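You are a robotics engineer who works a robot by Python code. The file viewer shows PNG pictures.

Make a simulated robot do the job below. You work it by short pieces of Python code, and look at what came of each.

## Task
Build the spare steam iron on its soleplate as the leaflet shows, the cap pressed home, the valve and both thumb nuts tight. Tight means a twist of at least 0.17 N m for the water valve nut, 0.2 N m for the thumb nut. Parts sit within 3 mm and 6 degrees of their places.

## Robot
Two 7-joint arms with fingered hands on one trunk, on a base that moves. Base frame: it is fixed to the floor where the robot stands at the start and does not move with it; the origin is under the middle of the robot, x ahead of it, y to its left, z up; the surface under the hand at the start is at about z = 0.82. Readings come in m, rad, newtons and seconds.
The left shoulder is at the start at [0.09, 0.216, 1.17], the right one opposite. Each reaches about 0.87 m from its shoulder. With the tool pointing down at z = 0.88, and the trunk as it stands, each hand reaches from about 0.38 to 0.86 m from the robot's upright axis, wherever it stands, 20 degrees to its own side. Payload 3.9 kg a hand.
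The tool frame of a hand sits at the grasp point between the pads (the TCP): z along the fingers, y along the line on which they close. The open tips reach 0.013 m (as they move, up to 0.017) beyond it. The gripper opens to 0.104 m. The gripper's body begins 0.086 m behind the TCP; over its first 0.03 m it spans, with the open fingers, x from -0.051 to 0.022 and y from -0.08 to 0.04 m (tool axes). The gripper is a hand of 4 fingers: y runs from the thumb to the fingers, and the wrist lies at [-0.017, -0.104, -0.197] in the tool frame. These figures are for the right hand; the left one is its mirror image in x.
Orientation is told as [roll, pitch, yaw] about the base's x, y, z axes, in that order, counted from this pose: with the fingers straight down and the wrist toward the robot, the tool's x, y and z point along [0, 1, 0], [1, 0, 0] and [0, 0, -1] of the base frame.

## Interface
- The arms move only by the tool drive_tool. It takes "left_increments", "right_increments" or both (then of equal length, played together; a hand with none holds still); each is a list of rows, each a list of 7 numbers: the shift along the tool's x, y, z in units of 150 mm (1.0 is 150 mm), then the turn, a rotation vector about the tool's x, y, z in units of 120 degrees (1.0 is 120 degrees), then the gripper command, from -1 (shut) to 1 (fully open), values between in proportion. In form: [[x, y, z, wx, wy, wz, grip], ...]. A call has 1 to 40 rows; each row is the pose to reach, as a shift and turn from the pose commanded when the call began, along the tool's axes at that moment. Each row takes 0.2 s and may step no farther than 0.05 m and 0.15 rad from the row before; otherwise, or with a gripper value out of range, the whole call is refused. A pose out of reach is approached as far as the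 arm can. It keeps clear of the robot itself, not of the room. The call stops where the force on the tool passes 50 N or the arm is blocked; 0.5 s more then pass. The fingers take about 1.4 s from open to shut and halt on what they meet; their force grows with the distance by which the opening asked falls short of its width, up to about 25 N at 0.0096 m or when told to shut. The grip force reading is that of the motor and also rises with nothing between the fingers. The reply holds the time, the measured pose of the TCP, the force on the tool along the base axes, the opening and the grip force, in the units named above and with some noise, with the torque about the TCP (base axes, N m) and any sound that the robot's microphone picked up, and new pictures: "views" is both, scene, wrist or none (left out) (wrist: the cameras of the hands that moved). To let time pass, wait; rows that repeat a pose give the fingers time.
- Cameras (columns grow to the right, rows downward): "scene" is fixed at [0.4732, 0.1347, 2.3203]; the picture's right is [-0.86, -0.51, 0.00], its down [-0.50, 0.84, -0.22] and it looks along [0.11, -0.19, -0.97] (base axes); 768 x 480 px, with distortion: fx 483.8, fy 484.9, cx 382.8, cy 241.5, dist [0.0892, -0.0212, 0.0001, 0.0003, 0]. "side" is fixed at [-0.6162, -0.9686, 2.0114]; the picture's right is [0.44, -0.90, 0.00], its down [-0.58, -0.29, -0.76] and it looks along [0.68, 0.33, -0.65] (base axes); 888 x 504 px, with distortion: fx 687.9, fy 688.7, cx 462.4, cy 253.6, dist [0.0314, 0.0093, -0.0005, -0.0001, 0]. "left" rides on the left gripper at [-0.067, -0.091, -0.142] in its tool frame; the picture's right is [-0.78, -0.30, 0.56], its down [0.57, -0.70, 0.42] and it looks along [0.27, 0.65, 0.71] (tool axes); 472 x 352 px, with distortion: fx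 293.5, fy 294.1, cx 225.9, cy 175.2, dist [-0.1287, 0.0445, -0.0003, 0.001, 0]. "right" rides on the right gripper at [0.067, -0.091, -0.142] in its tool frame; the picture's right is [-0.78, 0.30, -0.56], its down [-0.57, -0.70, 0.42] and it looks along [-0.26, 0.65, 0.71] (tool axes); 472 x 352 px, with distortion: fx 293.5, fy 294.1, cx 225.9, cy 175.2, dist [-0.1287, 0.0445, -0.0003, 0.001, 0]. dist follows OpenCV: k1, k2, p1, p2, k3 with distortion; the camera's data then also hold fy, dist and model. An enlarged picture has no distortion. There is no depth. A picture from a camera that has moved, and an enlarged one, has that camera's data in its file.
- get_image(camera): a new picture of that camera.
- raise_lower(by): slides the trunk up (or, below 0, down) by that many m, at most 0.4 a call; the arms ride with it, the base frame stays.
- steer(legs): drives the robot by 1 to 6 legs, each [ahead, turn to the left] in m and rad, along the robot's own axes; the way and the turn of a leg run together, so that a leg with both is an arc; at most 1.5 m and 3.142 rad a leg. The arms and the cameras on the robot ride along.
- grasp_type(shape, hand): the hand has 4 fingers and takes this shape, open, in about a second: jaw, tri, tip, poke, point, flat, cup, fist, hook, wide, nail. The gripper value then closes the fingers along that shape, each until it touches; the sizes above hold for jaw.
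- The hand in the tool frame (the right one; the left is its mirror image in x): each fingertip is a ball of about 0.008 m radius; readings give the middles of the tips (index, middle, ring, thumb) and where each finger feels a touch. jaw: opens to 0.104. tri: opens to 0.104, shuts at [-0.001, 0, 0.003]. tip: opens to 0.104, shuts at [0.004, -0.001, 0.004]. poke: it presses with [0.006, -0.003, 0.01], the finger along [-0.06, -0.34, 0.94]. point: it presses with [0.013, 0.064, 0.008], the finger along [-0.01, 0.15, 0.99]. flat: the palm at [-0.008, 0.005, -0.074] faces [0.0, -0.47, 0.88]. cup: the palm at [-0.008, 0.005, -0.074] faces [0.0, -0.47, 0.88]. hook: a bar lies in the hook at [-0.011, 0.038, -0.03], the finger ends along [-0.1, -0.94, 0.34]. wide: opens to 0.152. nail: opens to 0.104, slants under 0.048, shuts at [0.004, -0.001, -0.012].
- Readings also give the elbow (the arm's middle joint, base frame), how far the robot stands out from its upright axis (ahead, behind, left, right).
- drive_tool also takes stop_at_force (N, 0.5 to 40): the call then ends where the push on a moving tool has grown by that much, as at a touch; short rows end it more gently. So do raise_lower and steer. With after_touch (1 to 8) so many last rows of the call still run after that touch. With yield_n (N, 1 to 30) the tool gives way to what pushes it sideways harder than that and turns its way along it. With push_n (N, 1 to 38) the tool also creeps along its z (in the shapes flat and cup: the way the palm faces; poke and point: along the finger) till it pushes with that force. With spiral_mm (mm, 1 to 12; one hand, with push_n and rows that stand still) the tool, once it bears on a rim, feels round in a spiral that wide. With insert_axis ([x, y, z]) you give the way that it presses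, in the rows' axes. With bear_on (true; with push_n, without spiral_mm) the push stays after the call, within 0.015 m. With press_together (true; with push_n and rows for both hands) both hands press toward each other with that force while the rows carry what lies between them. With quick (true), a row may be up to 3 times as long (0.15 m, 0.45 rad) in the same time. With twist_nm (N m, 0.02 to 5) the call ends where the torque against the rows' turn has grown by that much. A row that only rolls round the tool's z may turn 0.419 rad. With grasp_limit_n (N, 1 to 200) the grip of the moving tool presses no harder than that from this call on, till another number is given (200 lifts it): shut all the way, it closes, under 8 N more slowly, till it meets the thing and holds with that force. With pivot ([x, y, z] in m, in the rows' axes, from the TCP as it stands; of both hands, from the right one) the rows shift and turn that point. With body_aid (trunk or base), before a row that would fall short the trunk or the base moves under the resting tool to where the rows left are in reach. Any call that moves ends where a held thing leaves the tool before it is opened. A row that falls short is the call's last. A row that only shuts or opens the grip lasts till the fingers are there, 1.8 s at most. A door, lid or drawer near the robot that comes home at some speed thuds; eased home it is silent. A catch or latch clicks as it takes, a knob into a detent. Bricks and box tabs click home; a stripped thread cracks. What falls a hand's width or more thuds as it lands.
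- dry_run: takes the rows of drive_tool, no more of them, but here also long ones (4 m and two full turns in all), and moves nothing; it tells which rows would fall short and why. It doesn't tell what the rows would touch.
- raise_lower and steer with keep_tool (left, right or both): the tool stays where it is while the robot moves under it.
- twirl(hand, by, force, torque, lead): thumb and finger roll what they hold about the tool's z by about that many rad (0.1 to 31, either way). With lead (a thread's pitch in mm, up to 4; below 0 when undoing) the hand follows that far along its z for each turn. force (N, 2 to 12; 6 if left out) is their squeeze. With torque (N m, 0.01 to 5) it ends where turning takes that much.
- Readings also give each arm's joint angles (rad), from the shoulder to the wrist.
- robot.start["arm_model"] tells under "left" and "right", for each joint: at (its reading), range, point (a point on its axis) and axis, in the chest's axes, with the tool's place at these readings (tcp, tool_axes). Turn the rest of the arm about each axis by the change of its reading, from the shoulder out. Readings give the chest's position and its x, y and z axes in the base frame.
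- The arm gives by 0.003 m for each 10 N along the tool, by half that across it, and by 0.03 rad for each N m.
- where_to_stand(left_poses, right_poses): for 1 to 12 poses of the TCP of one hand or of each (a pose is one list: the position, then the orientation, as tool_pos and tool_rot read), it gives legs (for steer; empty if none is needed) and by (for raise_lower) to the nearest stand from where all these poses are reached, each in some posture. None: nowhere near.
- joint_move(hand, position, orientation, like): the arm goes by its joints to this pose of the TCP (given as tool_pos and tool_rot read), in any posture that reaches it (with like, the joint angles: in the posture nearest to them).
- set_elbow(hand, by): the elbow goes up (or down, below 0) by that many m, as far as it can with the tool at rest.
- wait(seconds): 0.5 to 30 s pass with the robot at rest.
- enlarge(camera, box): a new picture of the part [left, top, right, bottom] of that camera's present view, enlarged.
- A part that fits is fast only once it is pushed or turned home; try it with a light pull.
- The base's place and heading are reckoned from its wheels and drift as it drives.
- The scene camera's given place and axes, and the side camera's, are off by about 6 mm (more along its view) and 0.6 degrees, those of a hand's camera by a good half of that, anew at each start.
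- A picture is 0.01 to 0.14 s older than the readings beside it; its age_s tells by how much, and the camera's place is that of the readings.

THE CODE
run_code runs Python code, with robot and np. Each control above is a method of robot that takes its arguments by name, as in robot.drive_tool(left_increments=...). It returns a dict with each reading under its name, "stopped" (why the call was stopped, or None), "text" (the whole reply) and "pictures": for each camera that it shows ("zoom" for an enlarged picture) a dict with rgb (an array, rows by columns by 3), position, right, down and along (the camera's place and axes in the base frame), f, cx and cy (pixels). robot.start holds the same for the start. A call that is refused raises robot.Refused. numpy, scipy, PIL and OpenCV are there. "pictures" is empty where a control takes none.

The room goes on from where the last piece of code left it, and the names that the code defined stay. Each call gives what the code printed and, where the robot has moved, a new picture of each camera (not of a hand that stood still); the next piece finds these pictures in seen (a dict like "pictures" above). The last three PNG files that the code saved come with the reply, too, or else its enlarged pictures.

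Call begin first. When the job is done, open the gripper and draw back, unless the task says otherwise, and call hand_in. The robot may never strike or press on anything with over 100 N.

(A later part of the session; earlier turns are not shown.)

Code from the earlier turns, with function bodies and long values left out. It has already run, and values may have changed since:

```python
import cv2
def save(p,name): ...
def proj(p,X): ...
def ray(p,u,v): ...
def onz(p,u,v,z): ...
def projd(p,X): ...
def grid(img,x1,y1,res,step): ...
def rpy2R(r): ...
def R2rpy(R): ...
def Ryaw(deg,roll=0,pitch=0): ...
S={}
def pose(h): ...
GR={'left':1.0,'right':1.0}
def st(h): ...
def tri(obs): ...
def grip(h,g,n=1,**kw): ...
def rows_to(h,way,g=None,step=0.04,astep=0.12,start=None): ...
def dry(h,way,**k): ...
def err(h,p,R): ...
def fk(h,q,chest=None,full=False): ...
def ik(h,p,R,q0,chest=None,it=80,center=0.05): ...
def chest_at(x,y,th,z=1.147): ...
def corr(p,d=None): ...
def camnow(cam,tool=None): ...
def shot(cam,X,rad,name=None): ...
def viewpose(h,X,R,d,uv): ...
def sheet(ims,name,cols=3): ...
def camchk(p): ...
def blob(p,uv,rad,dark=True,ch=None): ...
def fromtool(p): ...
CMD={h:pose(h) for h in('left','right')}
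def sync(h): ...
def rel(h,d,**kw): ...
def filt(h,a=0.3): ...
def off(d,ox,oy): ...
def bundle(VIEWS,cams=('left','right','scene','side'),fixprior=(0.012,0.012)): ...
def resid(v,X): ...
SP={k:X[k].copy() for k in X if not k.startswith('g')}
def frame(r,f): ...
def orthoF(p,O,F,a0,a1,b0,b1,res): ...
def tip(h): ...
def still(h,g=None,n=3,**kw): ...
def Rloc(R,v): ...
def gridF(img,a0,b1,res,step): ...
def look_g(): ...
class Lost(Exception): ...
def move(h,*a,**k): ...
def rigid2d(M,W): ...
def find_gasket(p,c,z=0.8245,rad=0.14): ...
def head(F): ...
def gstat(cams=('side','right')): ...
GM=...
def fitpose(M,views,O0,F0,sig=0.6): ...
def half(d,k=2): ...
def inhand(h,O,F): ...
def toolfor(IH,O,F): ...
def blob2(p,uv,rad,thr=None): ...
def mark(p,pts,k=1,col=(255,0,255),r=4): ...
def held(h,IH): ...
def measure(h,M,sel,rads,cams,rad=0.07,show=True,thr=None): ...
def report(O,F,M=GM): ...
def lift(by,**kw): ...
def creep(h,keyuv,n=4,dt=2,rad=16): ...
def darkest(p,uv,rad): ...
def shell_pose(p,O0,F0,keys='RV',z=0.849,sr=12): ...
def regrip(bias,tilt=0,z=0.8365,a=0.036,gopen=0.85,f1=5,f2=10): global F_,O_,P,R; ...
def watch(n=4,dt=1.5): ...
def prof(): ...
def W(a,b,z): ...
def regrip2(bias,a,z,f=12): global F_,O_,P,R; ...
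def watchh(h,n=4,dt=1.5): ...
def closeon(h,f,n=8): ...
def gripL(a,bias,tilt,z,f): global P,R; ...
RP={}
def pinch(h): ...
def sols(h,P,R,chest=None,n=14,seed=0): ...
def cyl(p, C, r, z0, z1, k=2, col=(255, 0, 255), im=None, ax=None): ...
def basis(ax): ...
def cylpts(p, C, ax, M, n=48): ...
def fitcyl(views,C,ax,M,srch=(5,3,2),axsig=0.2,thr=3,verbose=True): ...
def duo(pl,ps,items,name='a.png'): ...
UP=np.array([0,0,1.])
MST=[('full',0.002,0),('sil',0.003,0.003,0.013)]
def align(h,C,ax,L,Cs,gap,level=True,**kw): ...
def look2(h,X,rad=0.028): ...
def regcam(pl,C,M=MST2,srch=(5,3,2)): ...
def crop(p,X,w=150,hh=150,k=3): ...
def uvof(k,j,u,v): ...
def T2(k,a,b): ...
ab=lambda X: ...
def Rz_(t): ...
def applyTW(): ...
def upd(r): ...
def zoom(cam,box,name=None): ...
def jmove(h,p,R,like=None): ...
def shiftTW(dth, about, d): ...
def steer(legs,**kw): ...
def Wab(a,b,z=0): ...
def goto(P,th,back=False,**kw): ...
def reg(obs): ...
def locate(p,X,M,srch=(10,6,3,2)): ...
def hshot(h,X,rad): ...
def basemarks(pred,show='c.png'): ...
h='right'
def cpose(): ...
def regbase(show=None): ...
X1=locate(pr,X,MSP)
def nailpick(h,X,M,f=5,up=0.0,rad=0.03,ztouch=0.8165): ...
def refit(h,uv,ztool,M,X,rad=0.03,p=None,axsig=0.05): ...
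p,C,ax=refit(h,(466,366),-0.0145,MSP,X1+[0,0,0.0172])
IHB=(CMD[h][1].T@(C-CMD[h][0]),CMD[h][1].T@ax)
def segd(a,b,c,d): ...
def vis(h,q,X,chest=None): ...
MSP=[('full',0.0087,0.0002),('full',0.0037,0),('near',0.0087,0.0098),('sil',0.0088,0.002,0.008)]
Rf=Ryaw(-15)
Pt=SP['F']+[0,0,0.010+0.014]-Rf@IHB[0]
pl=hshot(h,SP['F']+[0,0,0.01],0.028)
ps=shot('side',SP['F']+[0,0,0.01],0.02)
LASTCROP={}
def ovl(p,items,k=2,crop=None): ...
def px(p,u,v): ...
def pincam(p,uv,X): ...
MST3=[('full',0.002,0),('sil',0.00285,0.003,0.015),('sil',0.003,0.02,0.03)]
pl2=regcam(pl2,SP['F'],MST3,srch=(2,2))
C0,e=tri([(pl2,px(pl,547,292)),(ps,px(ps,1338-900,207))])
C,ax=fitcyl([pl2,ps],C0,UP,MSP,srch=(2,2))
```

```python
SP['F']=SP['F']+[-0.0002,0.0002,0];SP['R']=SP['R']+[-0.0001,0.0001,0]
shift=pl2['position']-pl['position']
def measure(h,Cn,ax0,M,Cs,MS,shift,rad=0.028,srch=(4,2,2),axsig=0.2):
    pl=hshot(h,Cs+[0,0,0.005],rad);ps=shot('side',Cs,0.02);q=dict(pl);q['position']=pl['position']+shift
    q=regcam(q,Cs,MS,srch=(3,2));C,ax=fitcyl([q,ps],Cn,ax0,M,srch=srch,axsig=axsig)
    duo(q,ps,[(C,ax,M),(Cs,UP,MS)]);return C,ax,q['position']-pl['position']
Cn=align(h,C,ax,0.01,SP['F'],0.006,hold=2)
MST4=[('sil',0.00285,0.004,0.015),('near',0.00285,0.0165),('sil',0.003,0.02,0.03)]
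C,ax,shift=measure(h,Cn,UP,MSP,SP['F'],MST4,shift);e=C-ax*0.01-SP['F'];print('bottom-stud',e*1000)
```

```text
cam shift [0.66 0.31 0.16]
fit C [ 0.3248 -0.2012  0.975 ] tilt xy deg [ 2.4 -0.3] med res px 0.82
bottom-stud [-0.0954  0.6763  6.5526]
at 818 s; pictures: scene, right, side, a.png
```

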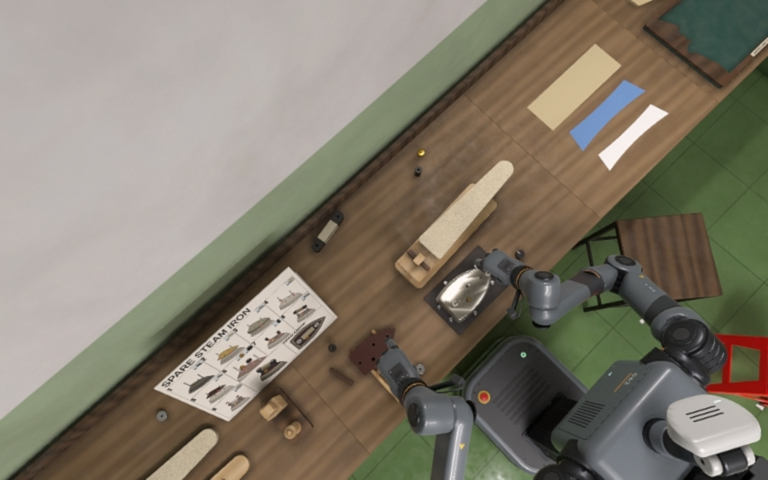

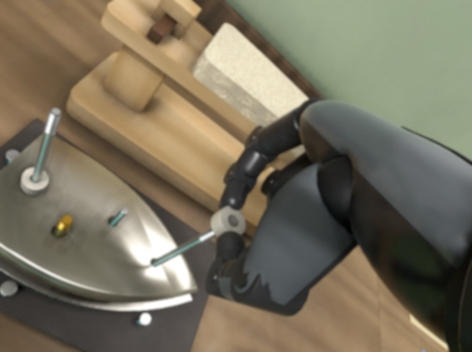

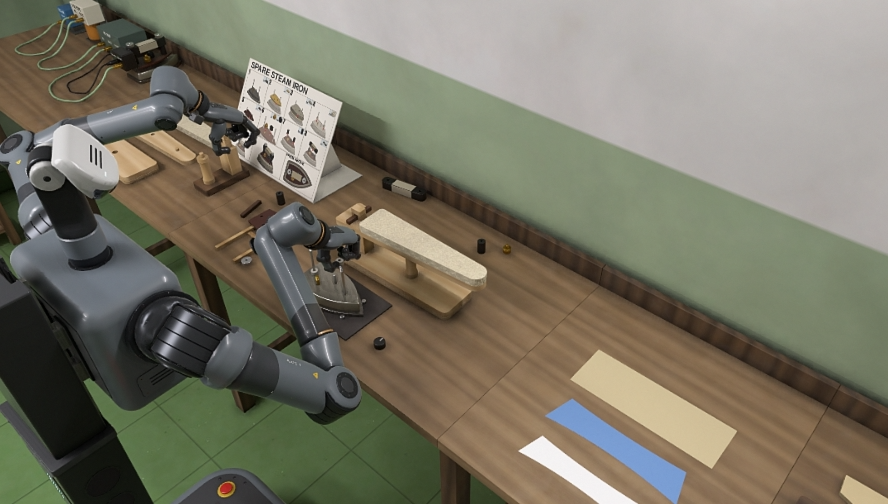

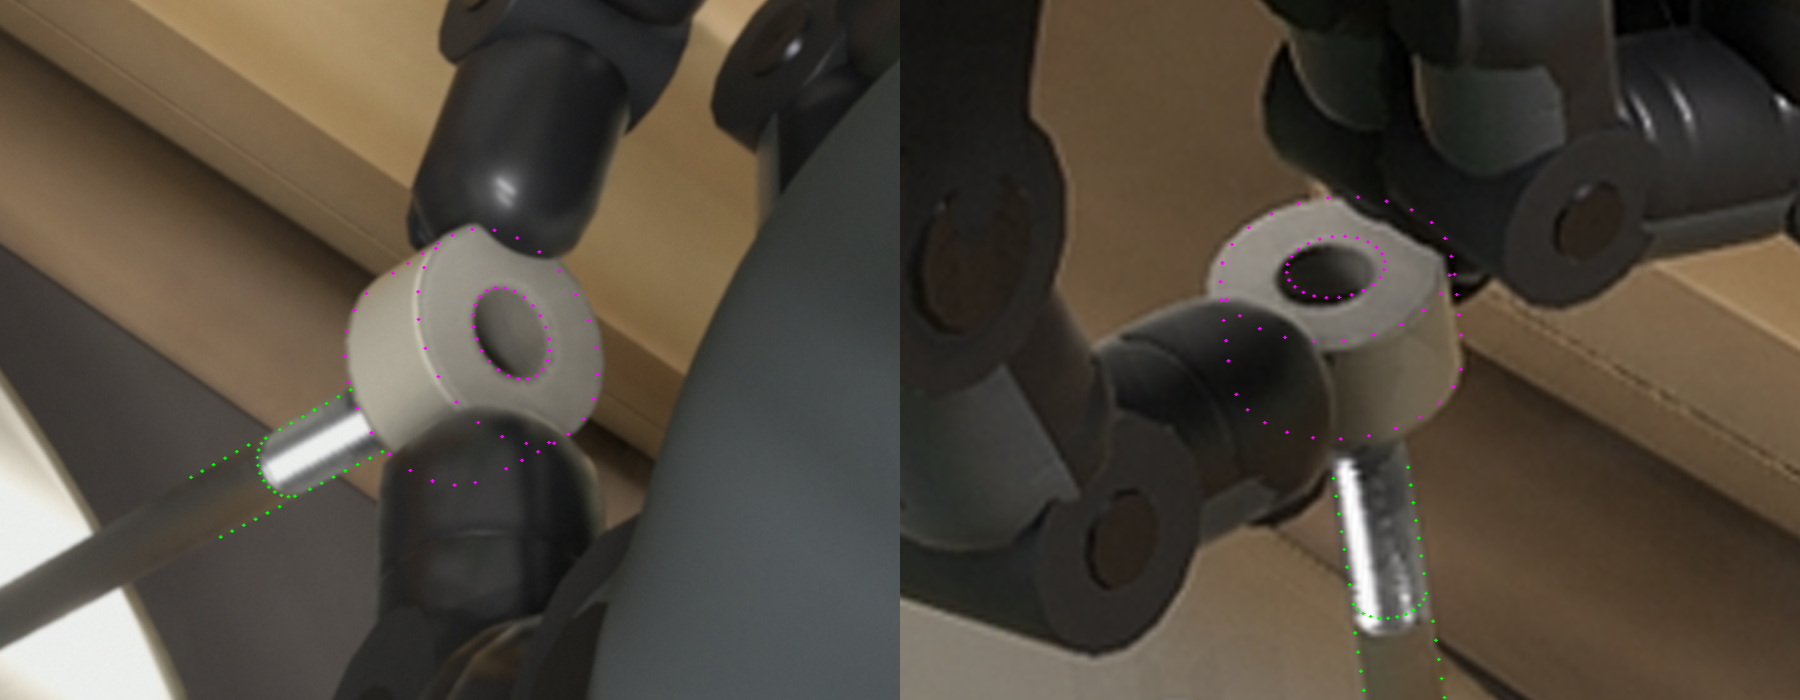

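```python
def lateral(obs,X):
    # obs: (pic, uv of a point on the part's axis, uv of a point on the stud's axis or None=X itself)
    A=[];b=[]
    for p,uv,us in obs:
        d=ray(p,*uv);s=ray(p,*us) if us is not None else X-p['position'];D=np.linalg.norm((X-p['position'])[:2])
        n=np.array([-s[1],s[0]]);n/=np.linalg.norm(n);A.append(n);b.append(D*(d[:2]@n)/np.linalg.norm(d[:2]))
    e=np.linalg.lstsq(np.array(A),np.array(b),rcond=None)[0];print('lateral mm',(np.array(b)*1000).round(2),'-> part-stud xy',(e*1000).round(2));return e
pl=hshot(h,SP['F']+[0,0,0.005],0.028);ps=shot('side',SP['F'],0.02)
e=lateral([(pl,px(pl,511,333),px(pl,285,466)),(ps,px(ps,1328-900,274),None)],SP['F'])
rel(h,[-e[0],-e[1],-0.003],hold=1)
r=rel(h,[0,0,-0.026],step=0.003,stop_at_force=2); st(h); tip(h)
pl=hshot(h,SP['F']-[0,0,0.01],0.028);ps=shot('side',SP['F'],0.02);duo(pl,ps,[(SP['F']-[0,0,0.005],UP,[('sil',0.003,0.03,0.04)])])
```

```text
lateral mm [0.8  0.92] -> part-stud xy [0.03 1.2 ]
STOPPED stopped in row 9 (right hand): the force on the tool changed by as much as was asked; the commanded pose now lies on the row's line, as far along as the tool got
right pos [ 0.3262 -0.2087  0.9355] rpy [ -1.55  -2.12 -14.86] F [-0.2, 0.7, -0.2] T [-0.01, 0.01, 0.03] w 0.012 gf 4.6 stop stopped in row 9 (right hand): the force on the tool changed by as much as was asked; the commanded pose now lies on the row's line, as far along as the tool got
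 tips [[0.0077, 0.011, -0.012], [-0.0103, -0.0028, -0.056], [-0.0299, -0.0055, -0.0626], [0.0005, -0.0172, -0.0129]] touch [[0.0057, 0.006, -0.0107], None, None, [0.0027, -0.0112, -0.013]]
at 821 s; pictures: scene, right, side, a.png
```

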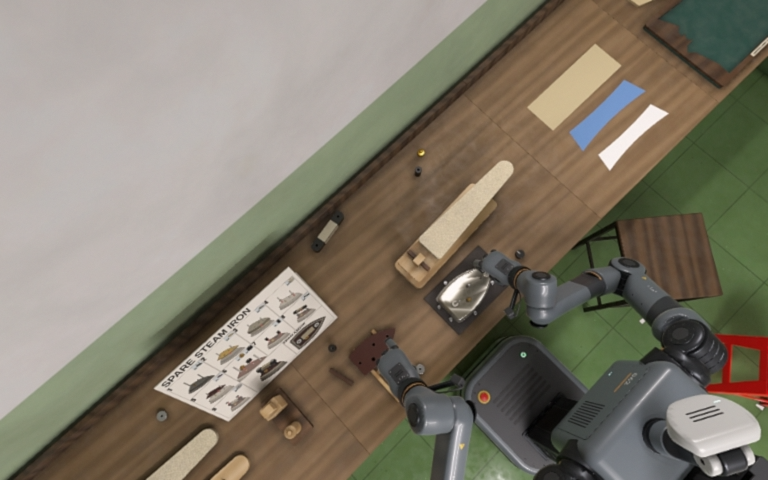

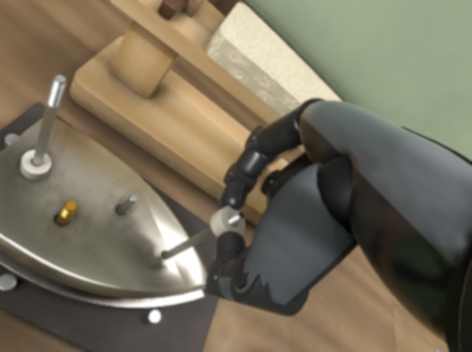

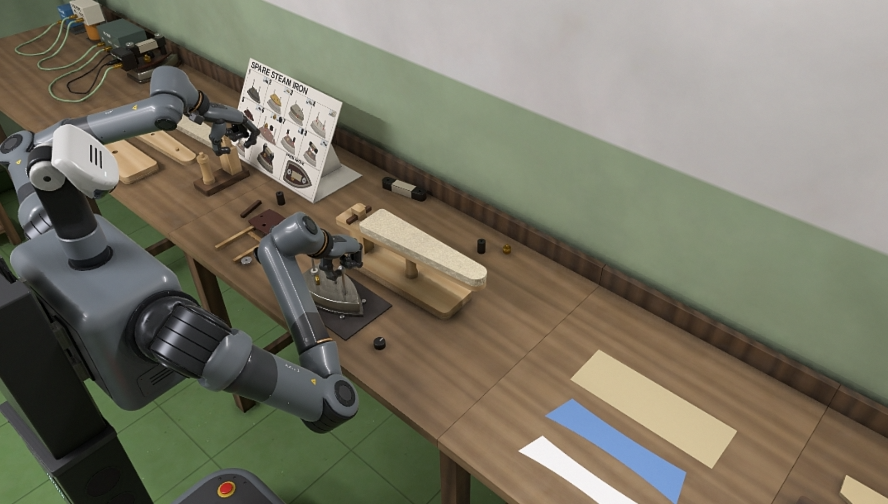

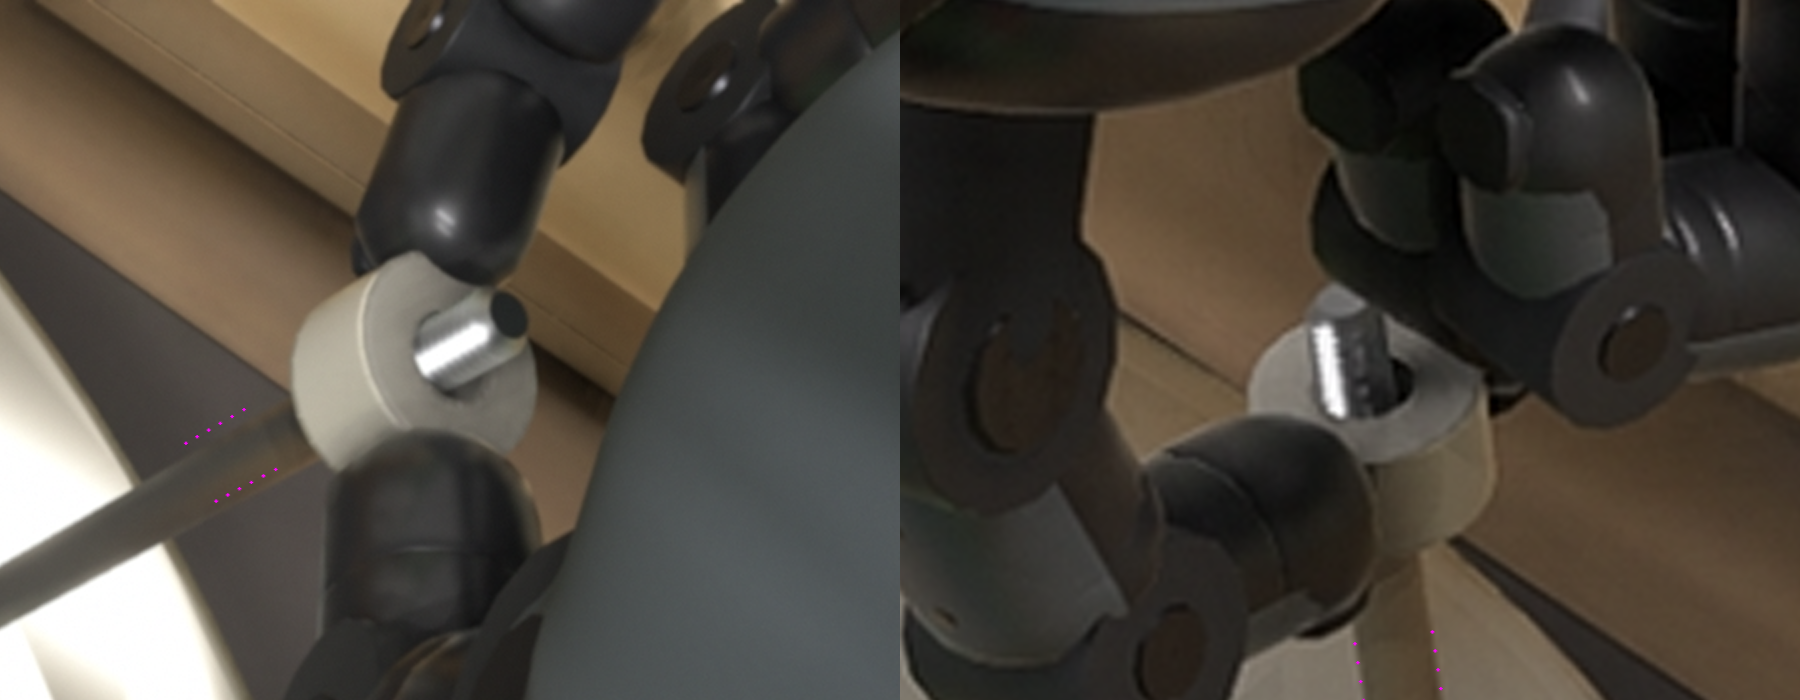

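```python
rel(h,[-0.0003,0.0007,0.0015],hold=1)
r=rel(h,[0,0,0.892-CMD[h][0][2]],step=0.004,stop_at_force=3); st(h)
if not r['stopped']:
    r=rel(h,[0,0,-0.017],step=0.002,stop_at_force=1.5); st(h); tip(h); print(S['right_elbow'])
pl=hshot(h,SP['F']-[0,0,0.07],0.04);ps=shot('side',SP['F']-[0,0,0.05],0.02);duo(pl,ps,[(np.r_[SP['F'][:2],0.8765],UP,[('sil',0.003,0.0,0.005)])])
```

```text
right pos [ 0.3247 -0.2091  0.8915] rpy [ -1.55  -2.12 -14.86] F [-0.5, -0.1, 0.3] T [0.02, -0.02, 0.01] w 0.012 gf 4.8 stop None
right pos [ 0.326  -0.2081  0.8755] rpy [ -1.55  -2.12 -14.86] F [-0.4, 0.1, 1.0] T [0.01, 0.0, 0.01] w 0.0116 gf 5.5 stop None
 tips [[0.0077, 0.011, -0.012], [-0.0103, -0.0028, -0.056], [-0.0299, -0.0055, -0.0626], [0.0005, -0.0168, -0.0139]] touch [[0.0063, 0.0057, -0.0126], None, None, [0.0033, -0.0111, -0.0135]]
[np.float64(-0.03555), np.float64(-0.38758), np.float64(0.9328)]
at 827 s; pictures: scene, right, side, a.png
```

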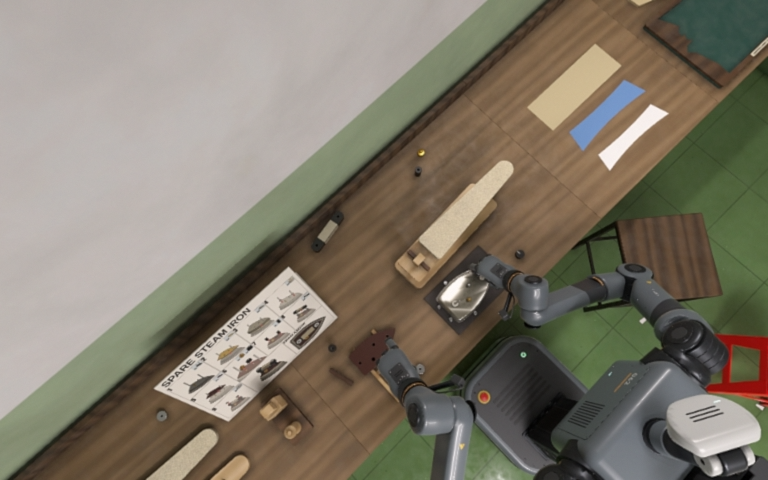

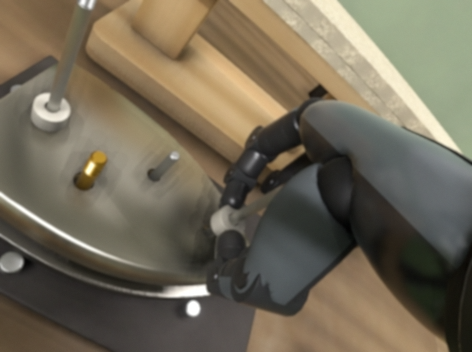

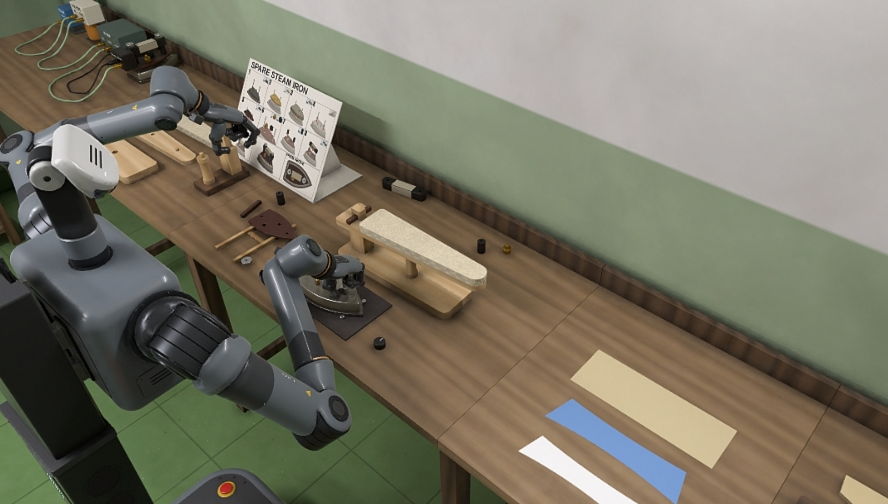

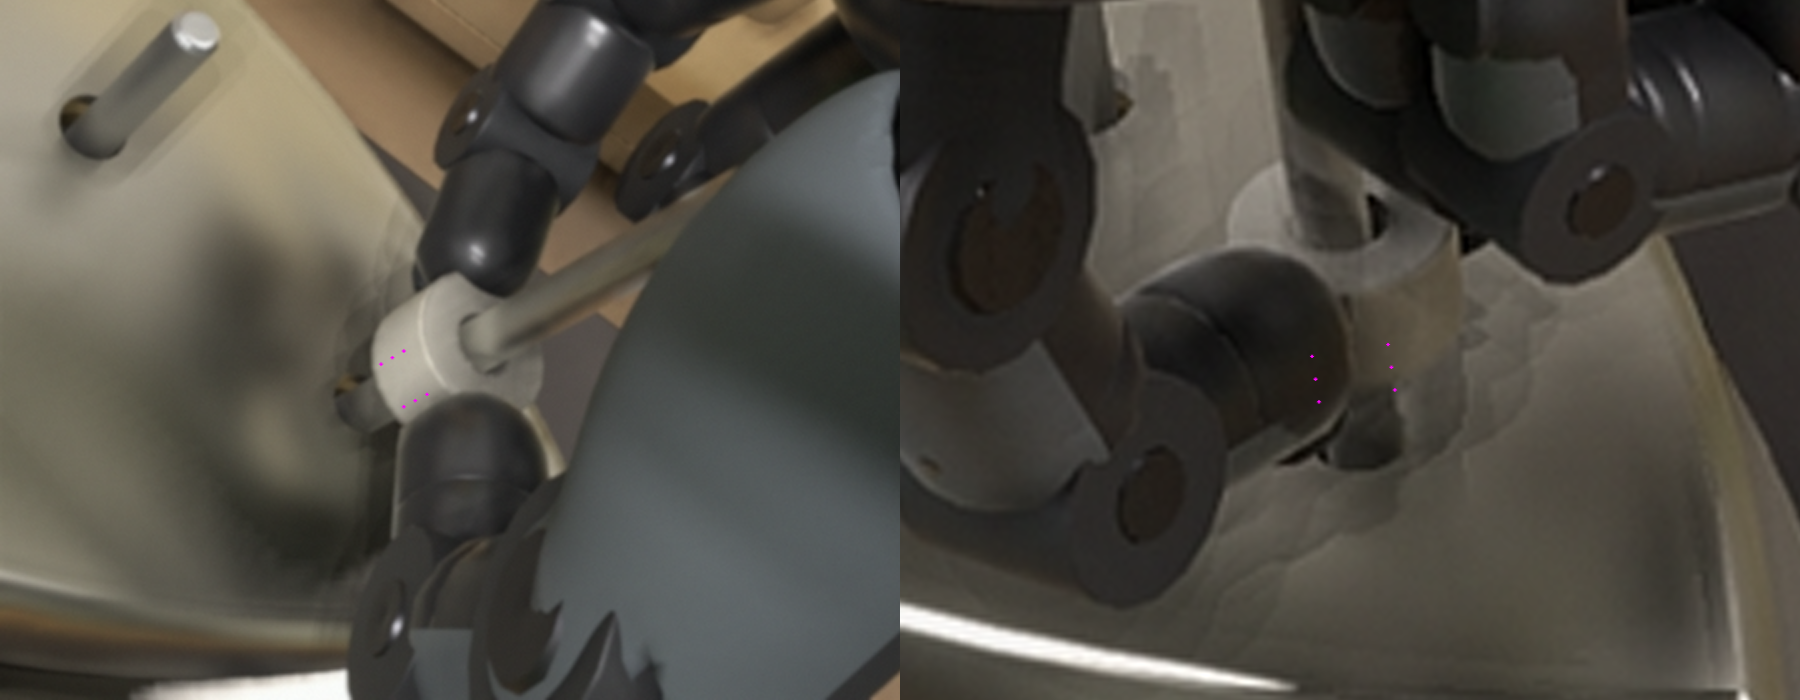

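```python
still(h,g=-0.38,n=5); rel(h,[0,0,0.115],step=0.02)
move(h,[0.22,-0.64,1.0],Ryaw(-35),via=[(np.array([0.29,-0.36,1.0]),Ryaw(-20))],check=True);st(h);print(S['right_joint angles'],S['right_elbow'])
ps=shot('side',W(0.05,0,0.88) if False else SP['P'],0.02);save(ovl(ps,[(np.r_[SP[k][:2],0.8765],UP,MSP) for k in 'RF'],2),'a.png')
cen=(RP['R']+RP['F'])/2
pr1=shot('scene',cen,0.02);pr2=shot('side',cen,0.02)
save(mark(pr1,[projd(pr1,RP[k]) for k in RP],2,r=3),'b.png');save(mark(pr2,[projd(pr2,RP[k]) for k in RP],2,r=3),'c.png')
```

```text
right pos [ 0.2181 -0.6412  1.0009] rpy [  0.23   0.11 -34.97] F [-1.0, 0.5, -0.9] T [0.01, 0.0, 0.01] w 0.0327 gf 0.0 stop None
[0.175, 0.817, 0.4, 1.936, 0.658, -1.667, 0.319] [np.float64(-0.11784), np.float64(-0.46198), np.float64(0.9796)]
at 834 s; pictures: scene, right, side, a.png, b.png, c.png
```

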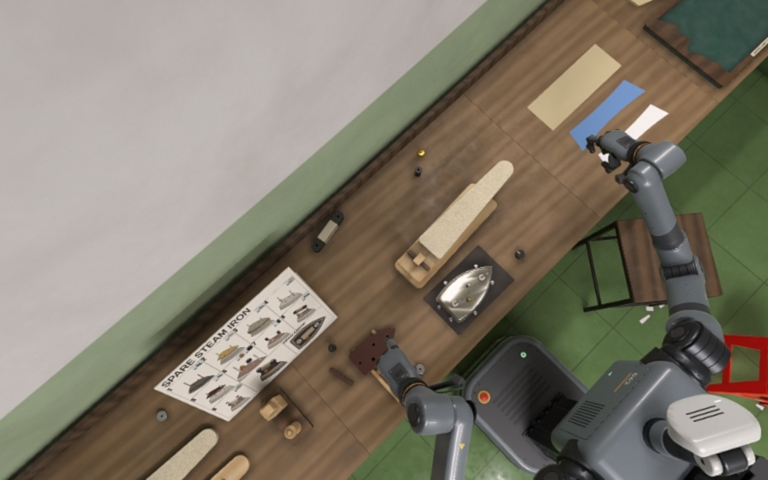

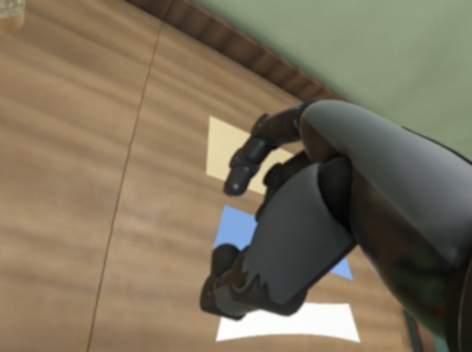

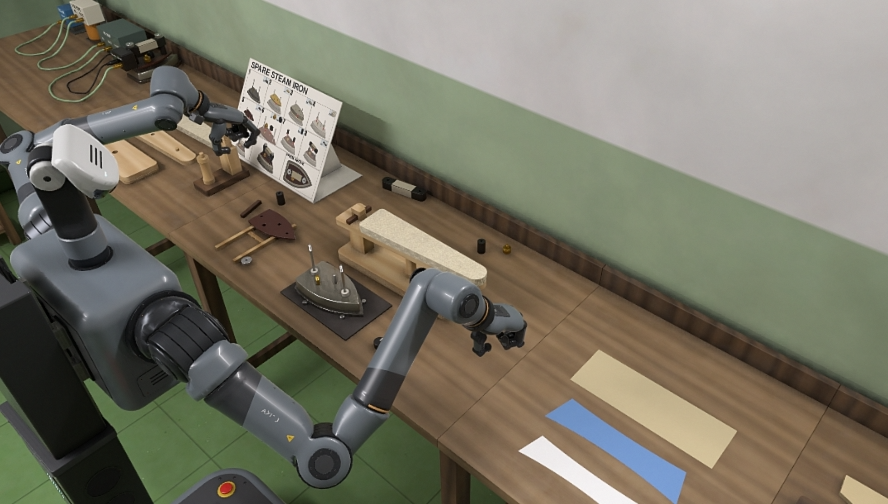

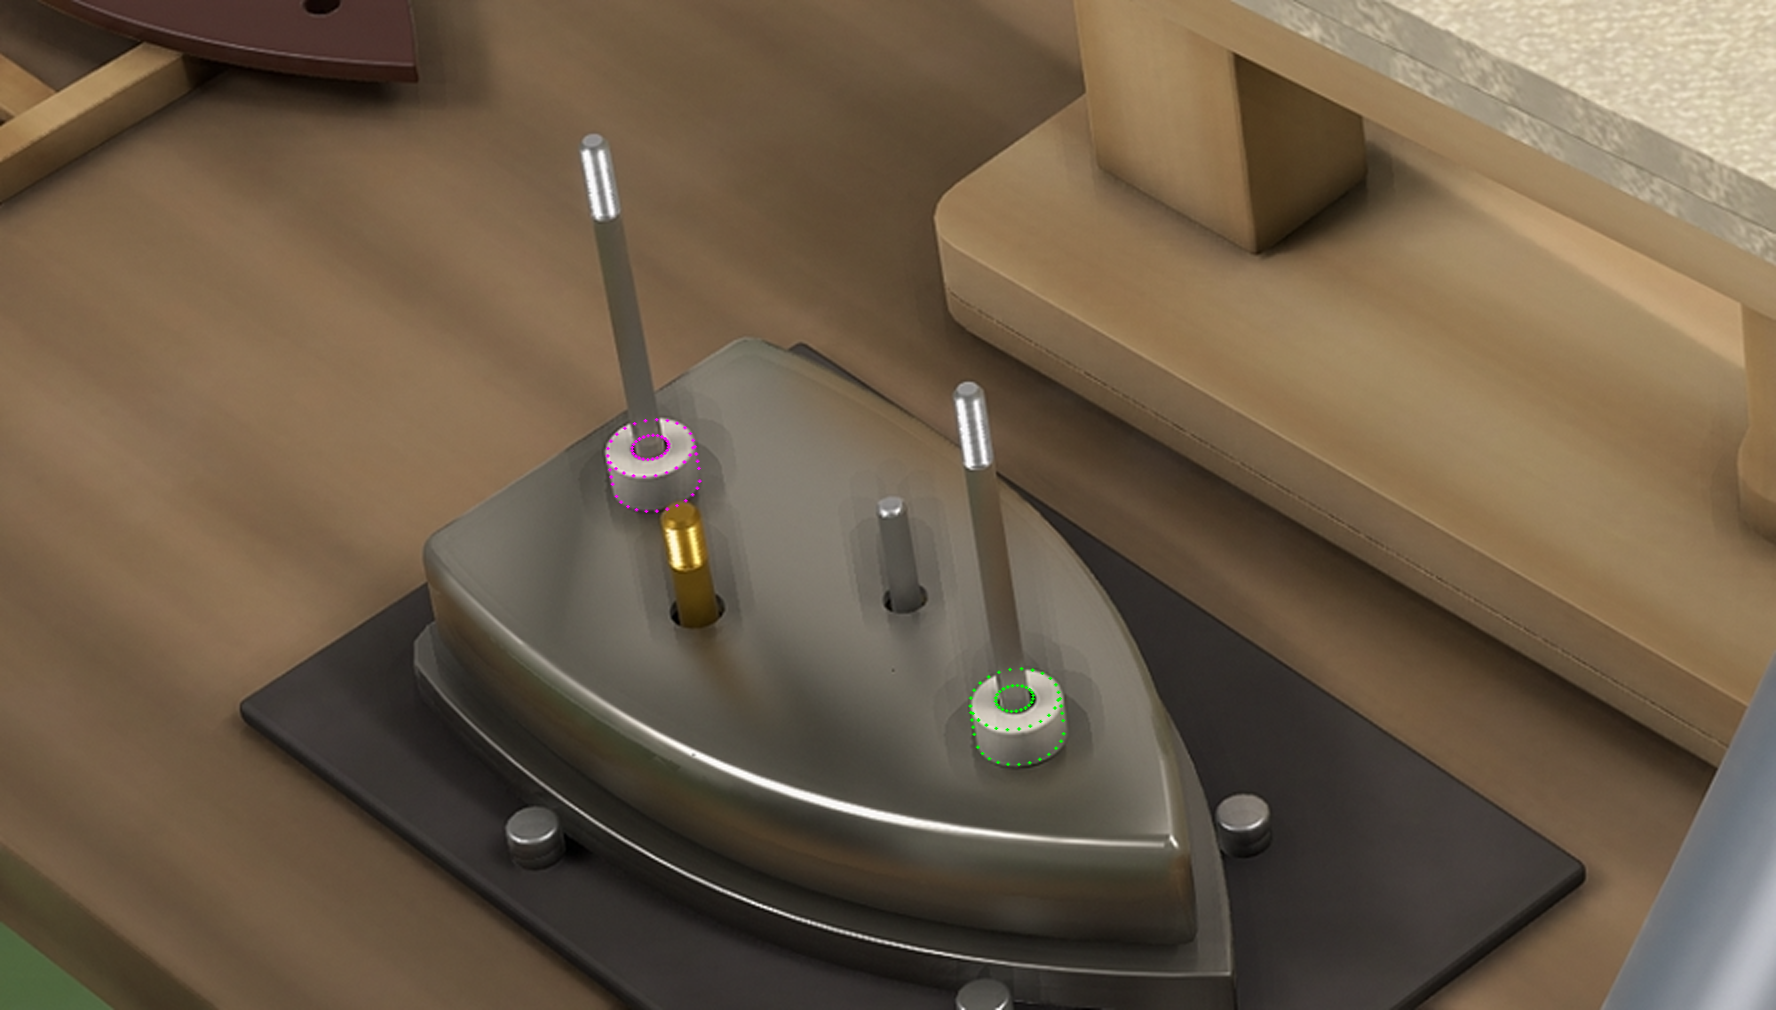

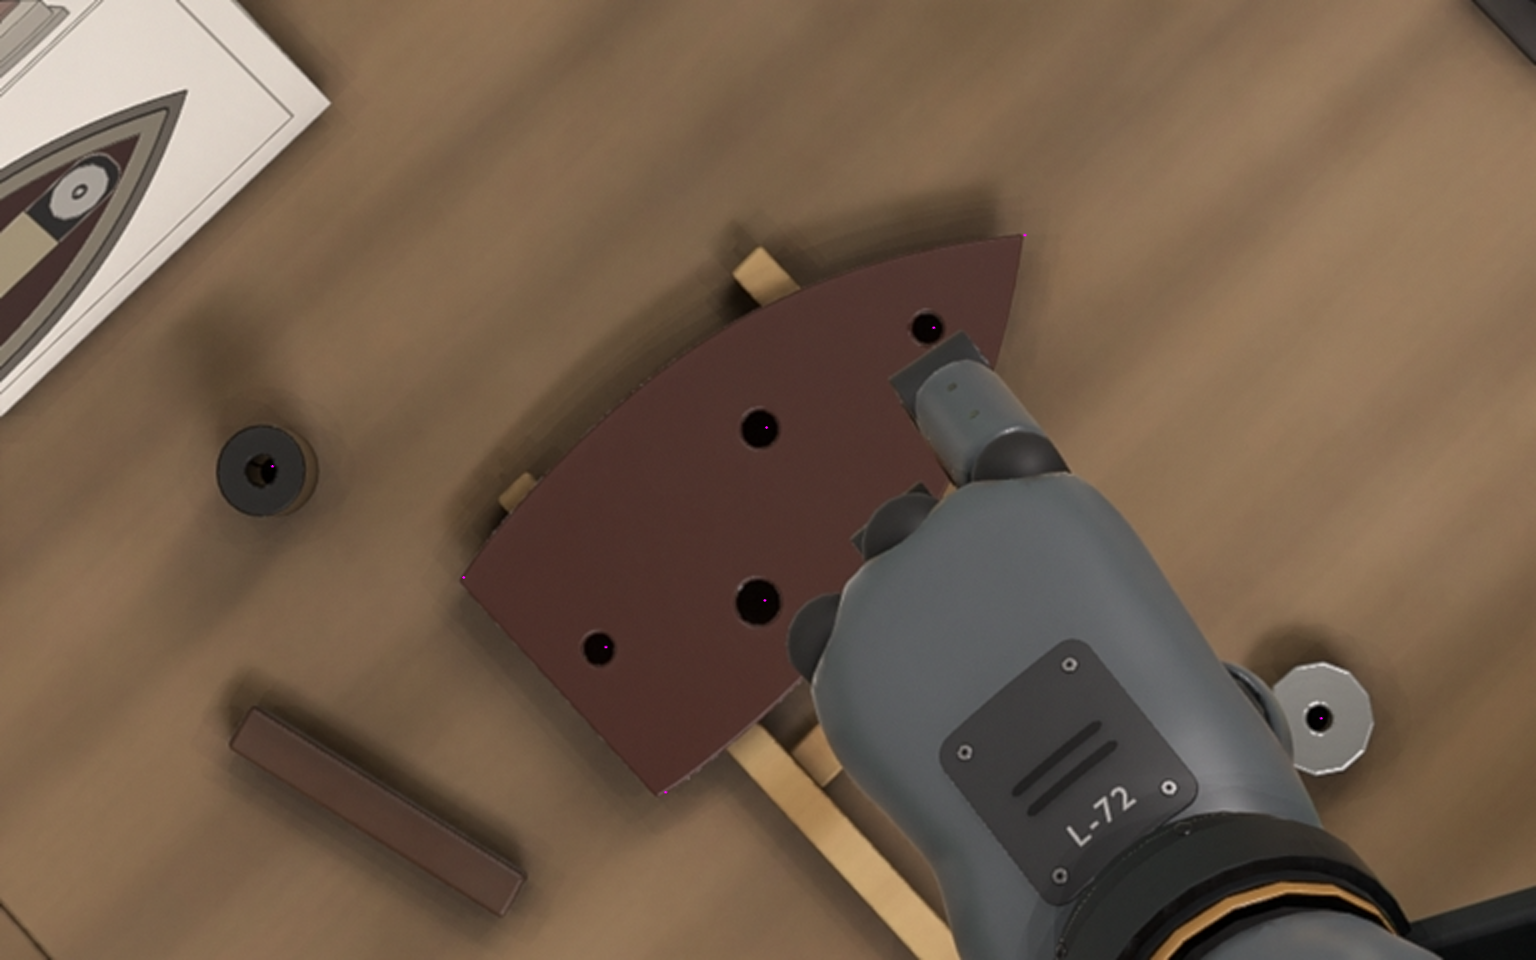

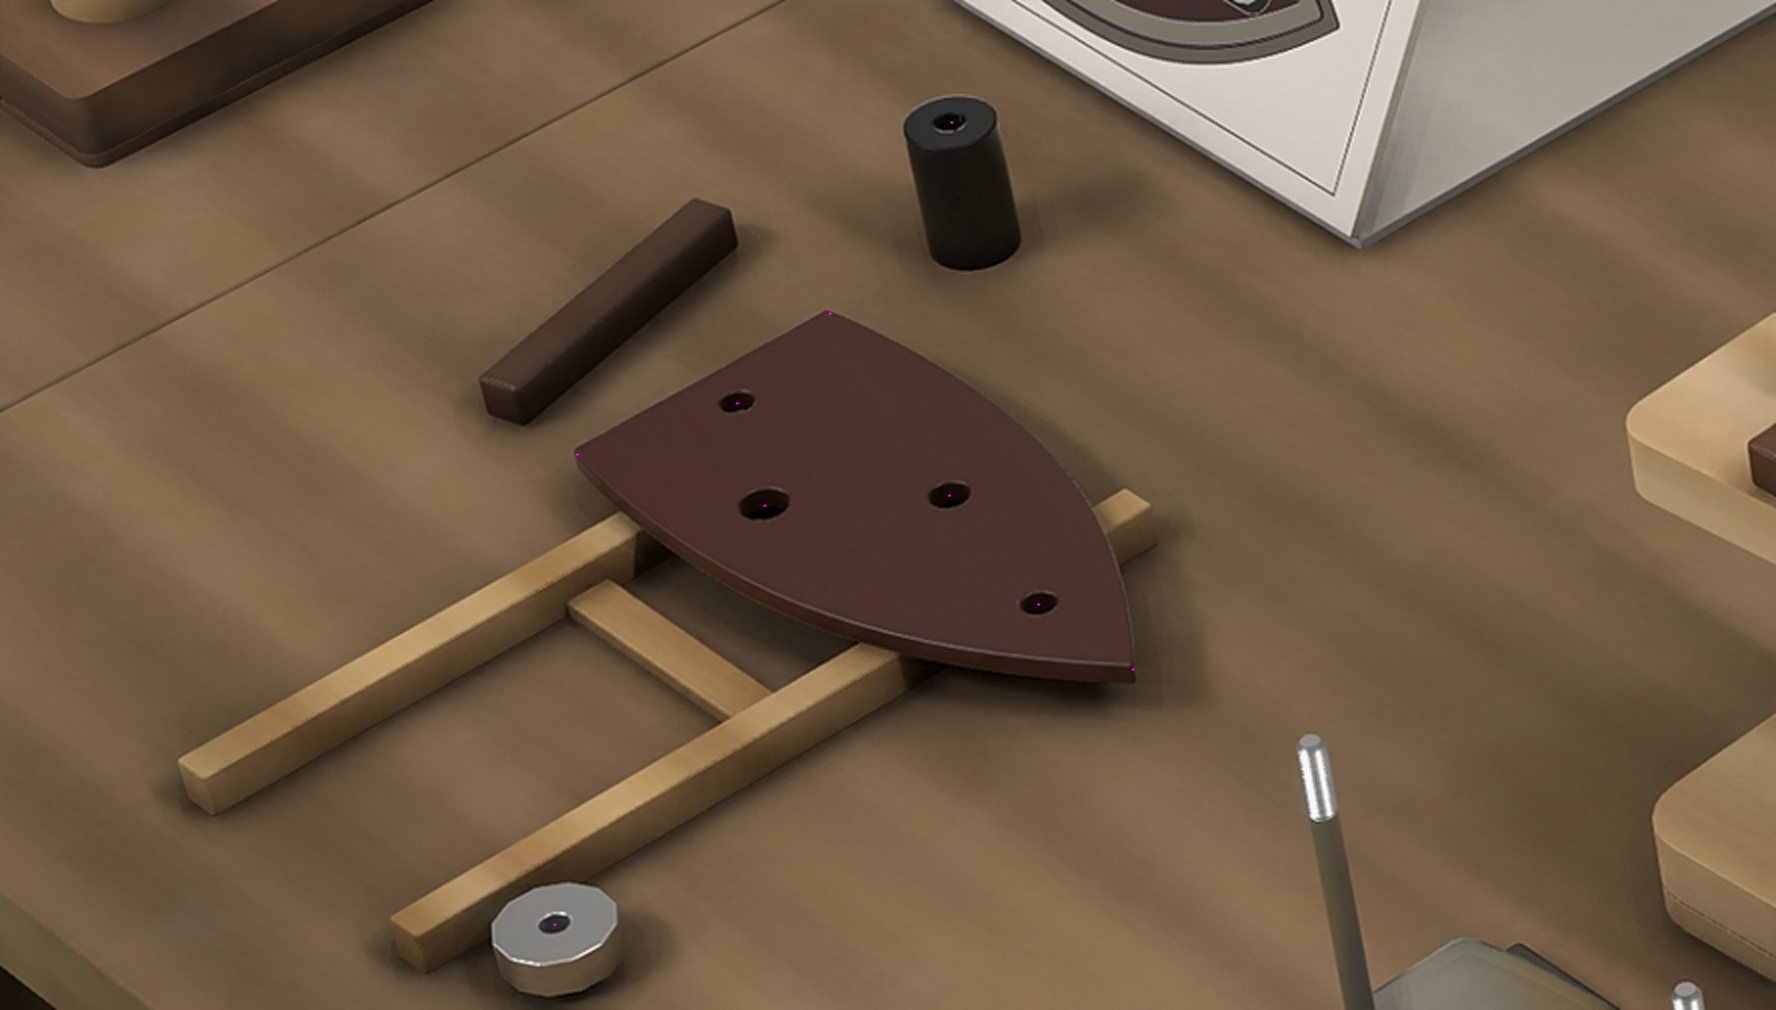

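```python
sc=half(dict(R=(598,648),V=(758,602),P=(759,428),F=(927,327),N=(1023,235),cL=(461,578),cR=(660,797),post2=(261,470),nut1=(1318,717)))
sd=half(dict(R=(736,401),V=(764,503),P=(949,494),F=(1038,602),N=(1133,665),cL=(828,311),cR=(575,452),post2=(950,121),nut1=(554,923)))
RQ={}
for k in sc:
    RQ[k],e=tri([(pr1,sc[k]),(pr2,sd[k])]);print(k,RQ[k].round(4),(e*1000).round(1))
Or,Fr,e=rigid2d(np.array([GM[k] for k in 'RVPF']),np.array([RQ[k] for k in 'RVPF']));print(Or,head(Fr),e*1000)
RM={k:tuple(GM[k]) for k in 'RVPF'};RM.update({k:tuple((Fr.T@(RQ[k]-Or))*[1,1,0]) for k in('N','cL','cR')});print(RM)
im=gridF(orthoF(pr2,Or,Fr,-0.04,0.17,-0.10,0.07,0.0002),-0.04,0.07,0.0002,0.01);save(im,'a.png')
h='left';upd(robot.grasp_type(shape='tri',hand=h));GR[h]=1;tip(h)
for g in(0.85,0.7,0.55,0.4):
    still(h,g=g,n=3,grasp_limit_n=200);print(g,S['left_grip_width']);tip(h)
still(h,g=0.85,n=3)
ps=shot('side',pose(h)[0],0.02,'b.png')
```

```text
R [0.5095 0.1961 0.838 ] [0.1 0.1]
V [0.4815 0.1664 0.838 ] [0.1 0.1]
P [0.5028 0.1305 0.8379] [0.1 0.1]
F [0.4794 0.0881 0.8382] [0.2 0.2]
N [0.4706 0.0562 0.8378] [0.2 0.2]
cL [0.5473 0.1991 0.8374] [0.1 0.1]
cR [0.4784 0.2183 0.8372] [0.3 0.3]
post2 [0.6019 0.2013 0.8561] [0. 0.]
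nut1 [0.3488 0.1199 0.8333] [0.2 0.2]
[0.5095 0.1961 0.838 ] -105.55681122435723 [0.0911 0.0588 0.1344 0.209 ]
{'R': (0, 0, 0), 'V': (0.036, -0.019, 0), 'P': (0.065, 0.011, 0), 'F': (0.112, 0, 0), 'N': (np.float64(0.14515763882892946), np.float64(-1.4405045195946264e-05), np.float64(-0.0)), 'cL': (np.float64(-0.013030303703551875), np.float64(0.035598098516333804), np.float64(-0.0)), 'cR': (np.float64(-0.013092941826692812), np.float64(-0.035940009864486616), np.float64(-0.0))}
 tips [[-0.0121, 0.0565, 0.0038], [0.0114, 0.0545, 0.0046], [0.03, -0.0071, -0.054], [0.0002, -0.0579, 0.0018]] touch None
0.85 0.0941
 tips [[-0.0121, 0.0532, 0.0044], [0.0113, 0.0564, 0.0038], [0.03, -0.0071, -0.054], [-0.0009, -0.0571, 0.0022]] touch None
0.7 0.0902
 tips [[-0.0113, 0.0486, 0.0057], [0.0113, 0.0515, 0.0037], [0.03, -0.0071, -0.054], [0.0, -0.0518, 0.0024]] touch None
0.55 0.0813
 tips [[-0.0107, 0.0501, 0.0041], [0.0107, 0.0468, 0.0043], [0.03, -0.0071, -0.054], [-0.0002, -0.047, 0.003]] touch None
0.4 0.071
 tips [[-0.0106, 0.0437, 0.0038], [0.0107, 0.0444, 0.0039], [0.03, -0.0071, -0.054], [-0.0003, -0.0449, 0.0031]] touch None
at 841 s; pictures: scene, left, side, a.png, b.png
```

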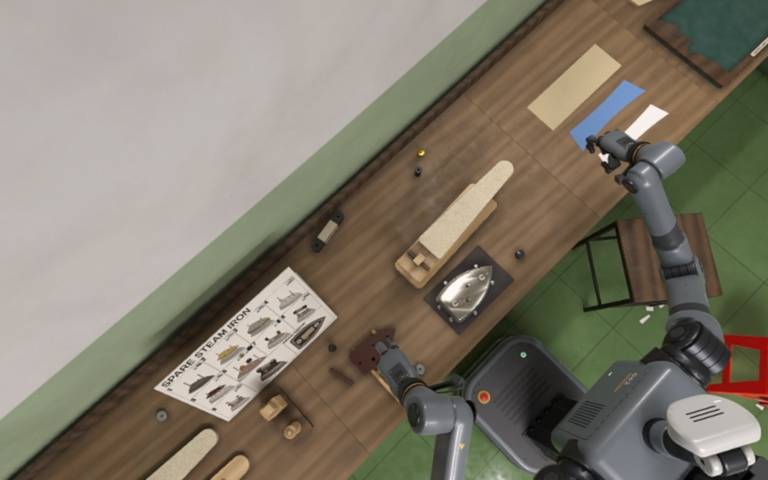

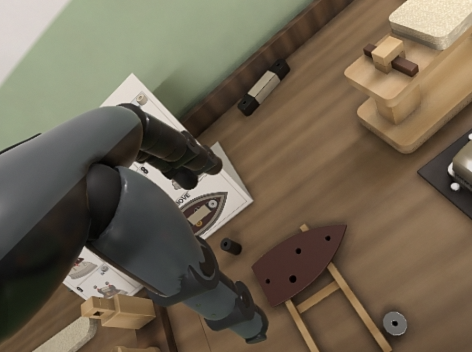

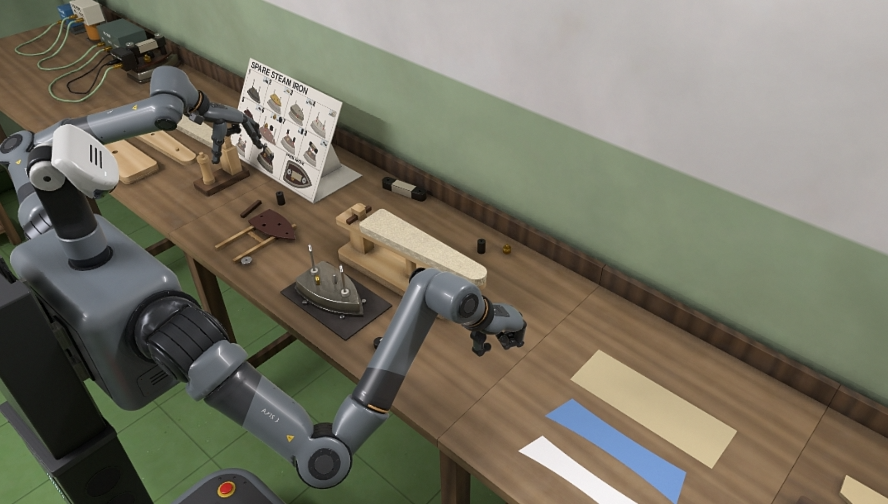

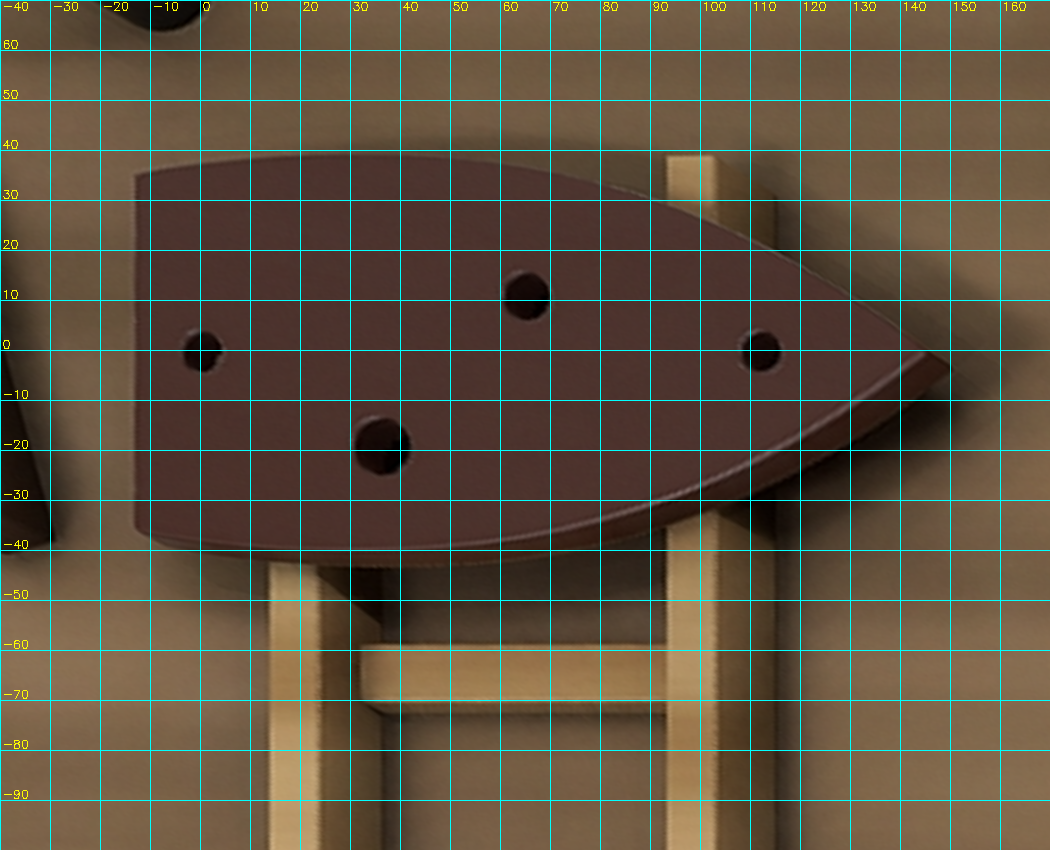

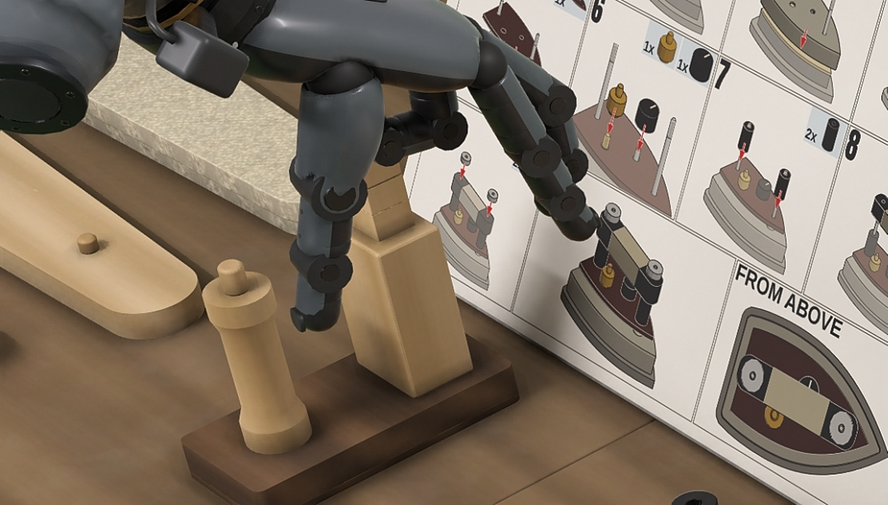

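```python
Rp=Ryaw(head(Fr)+90);P=Or+Fr@[0.038,0,0];P[2]=0.8395
still(h,g=0.9,n=3)
move(h,P+[0,0,0.05],Rp,via=[(P+[0,0,0.12],Rp)],step=0.03,check=True,hold=1);st(h);tip(h);print(S['left_joint angles'],S['left_elbow'])
pl=hshot(h,Or+Fr@[0.075,0,0],0.06);ps=shot('side',P,0.02)
pts=lambda p,O,F,M=RM:[projd(p,O+F@np.array(M[k])) for k in M]
save(mark(pl,pts(pl,Or,Fr),2,r=3),'a.png');save(mark(ps,pts(ps,Or,Fr),2,r=3),'b.png')
```

```text
left pos [0.4983 0.1609 0.8905] rpy [  0.11  -0.34 -15.55] F [-0.2, 0.9, 0.2] T [0.02, -0.01, -0.01] w 0.0946 gf 0.1 stop None
 tips [[-0.0122, 0.0551, 0.0041], [0.0111, 0.0569, 0.0048], [0.03, -0.0071, -0.054], [0.0003, -0.0587, 0.0015]] touch None
[0.302, 1.264, -0.471, 2.04, 0.798, -1.056, 0.789] [np.float64(0.13187), np.float64(0.43047), np.float64(1.0774)]
at 844 s; pictures: scene, left, side, a.png, b.png
```

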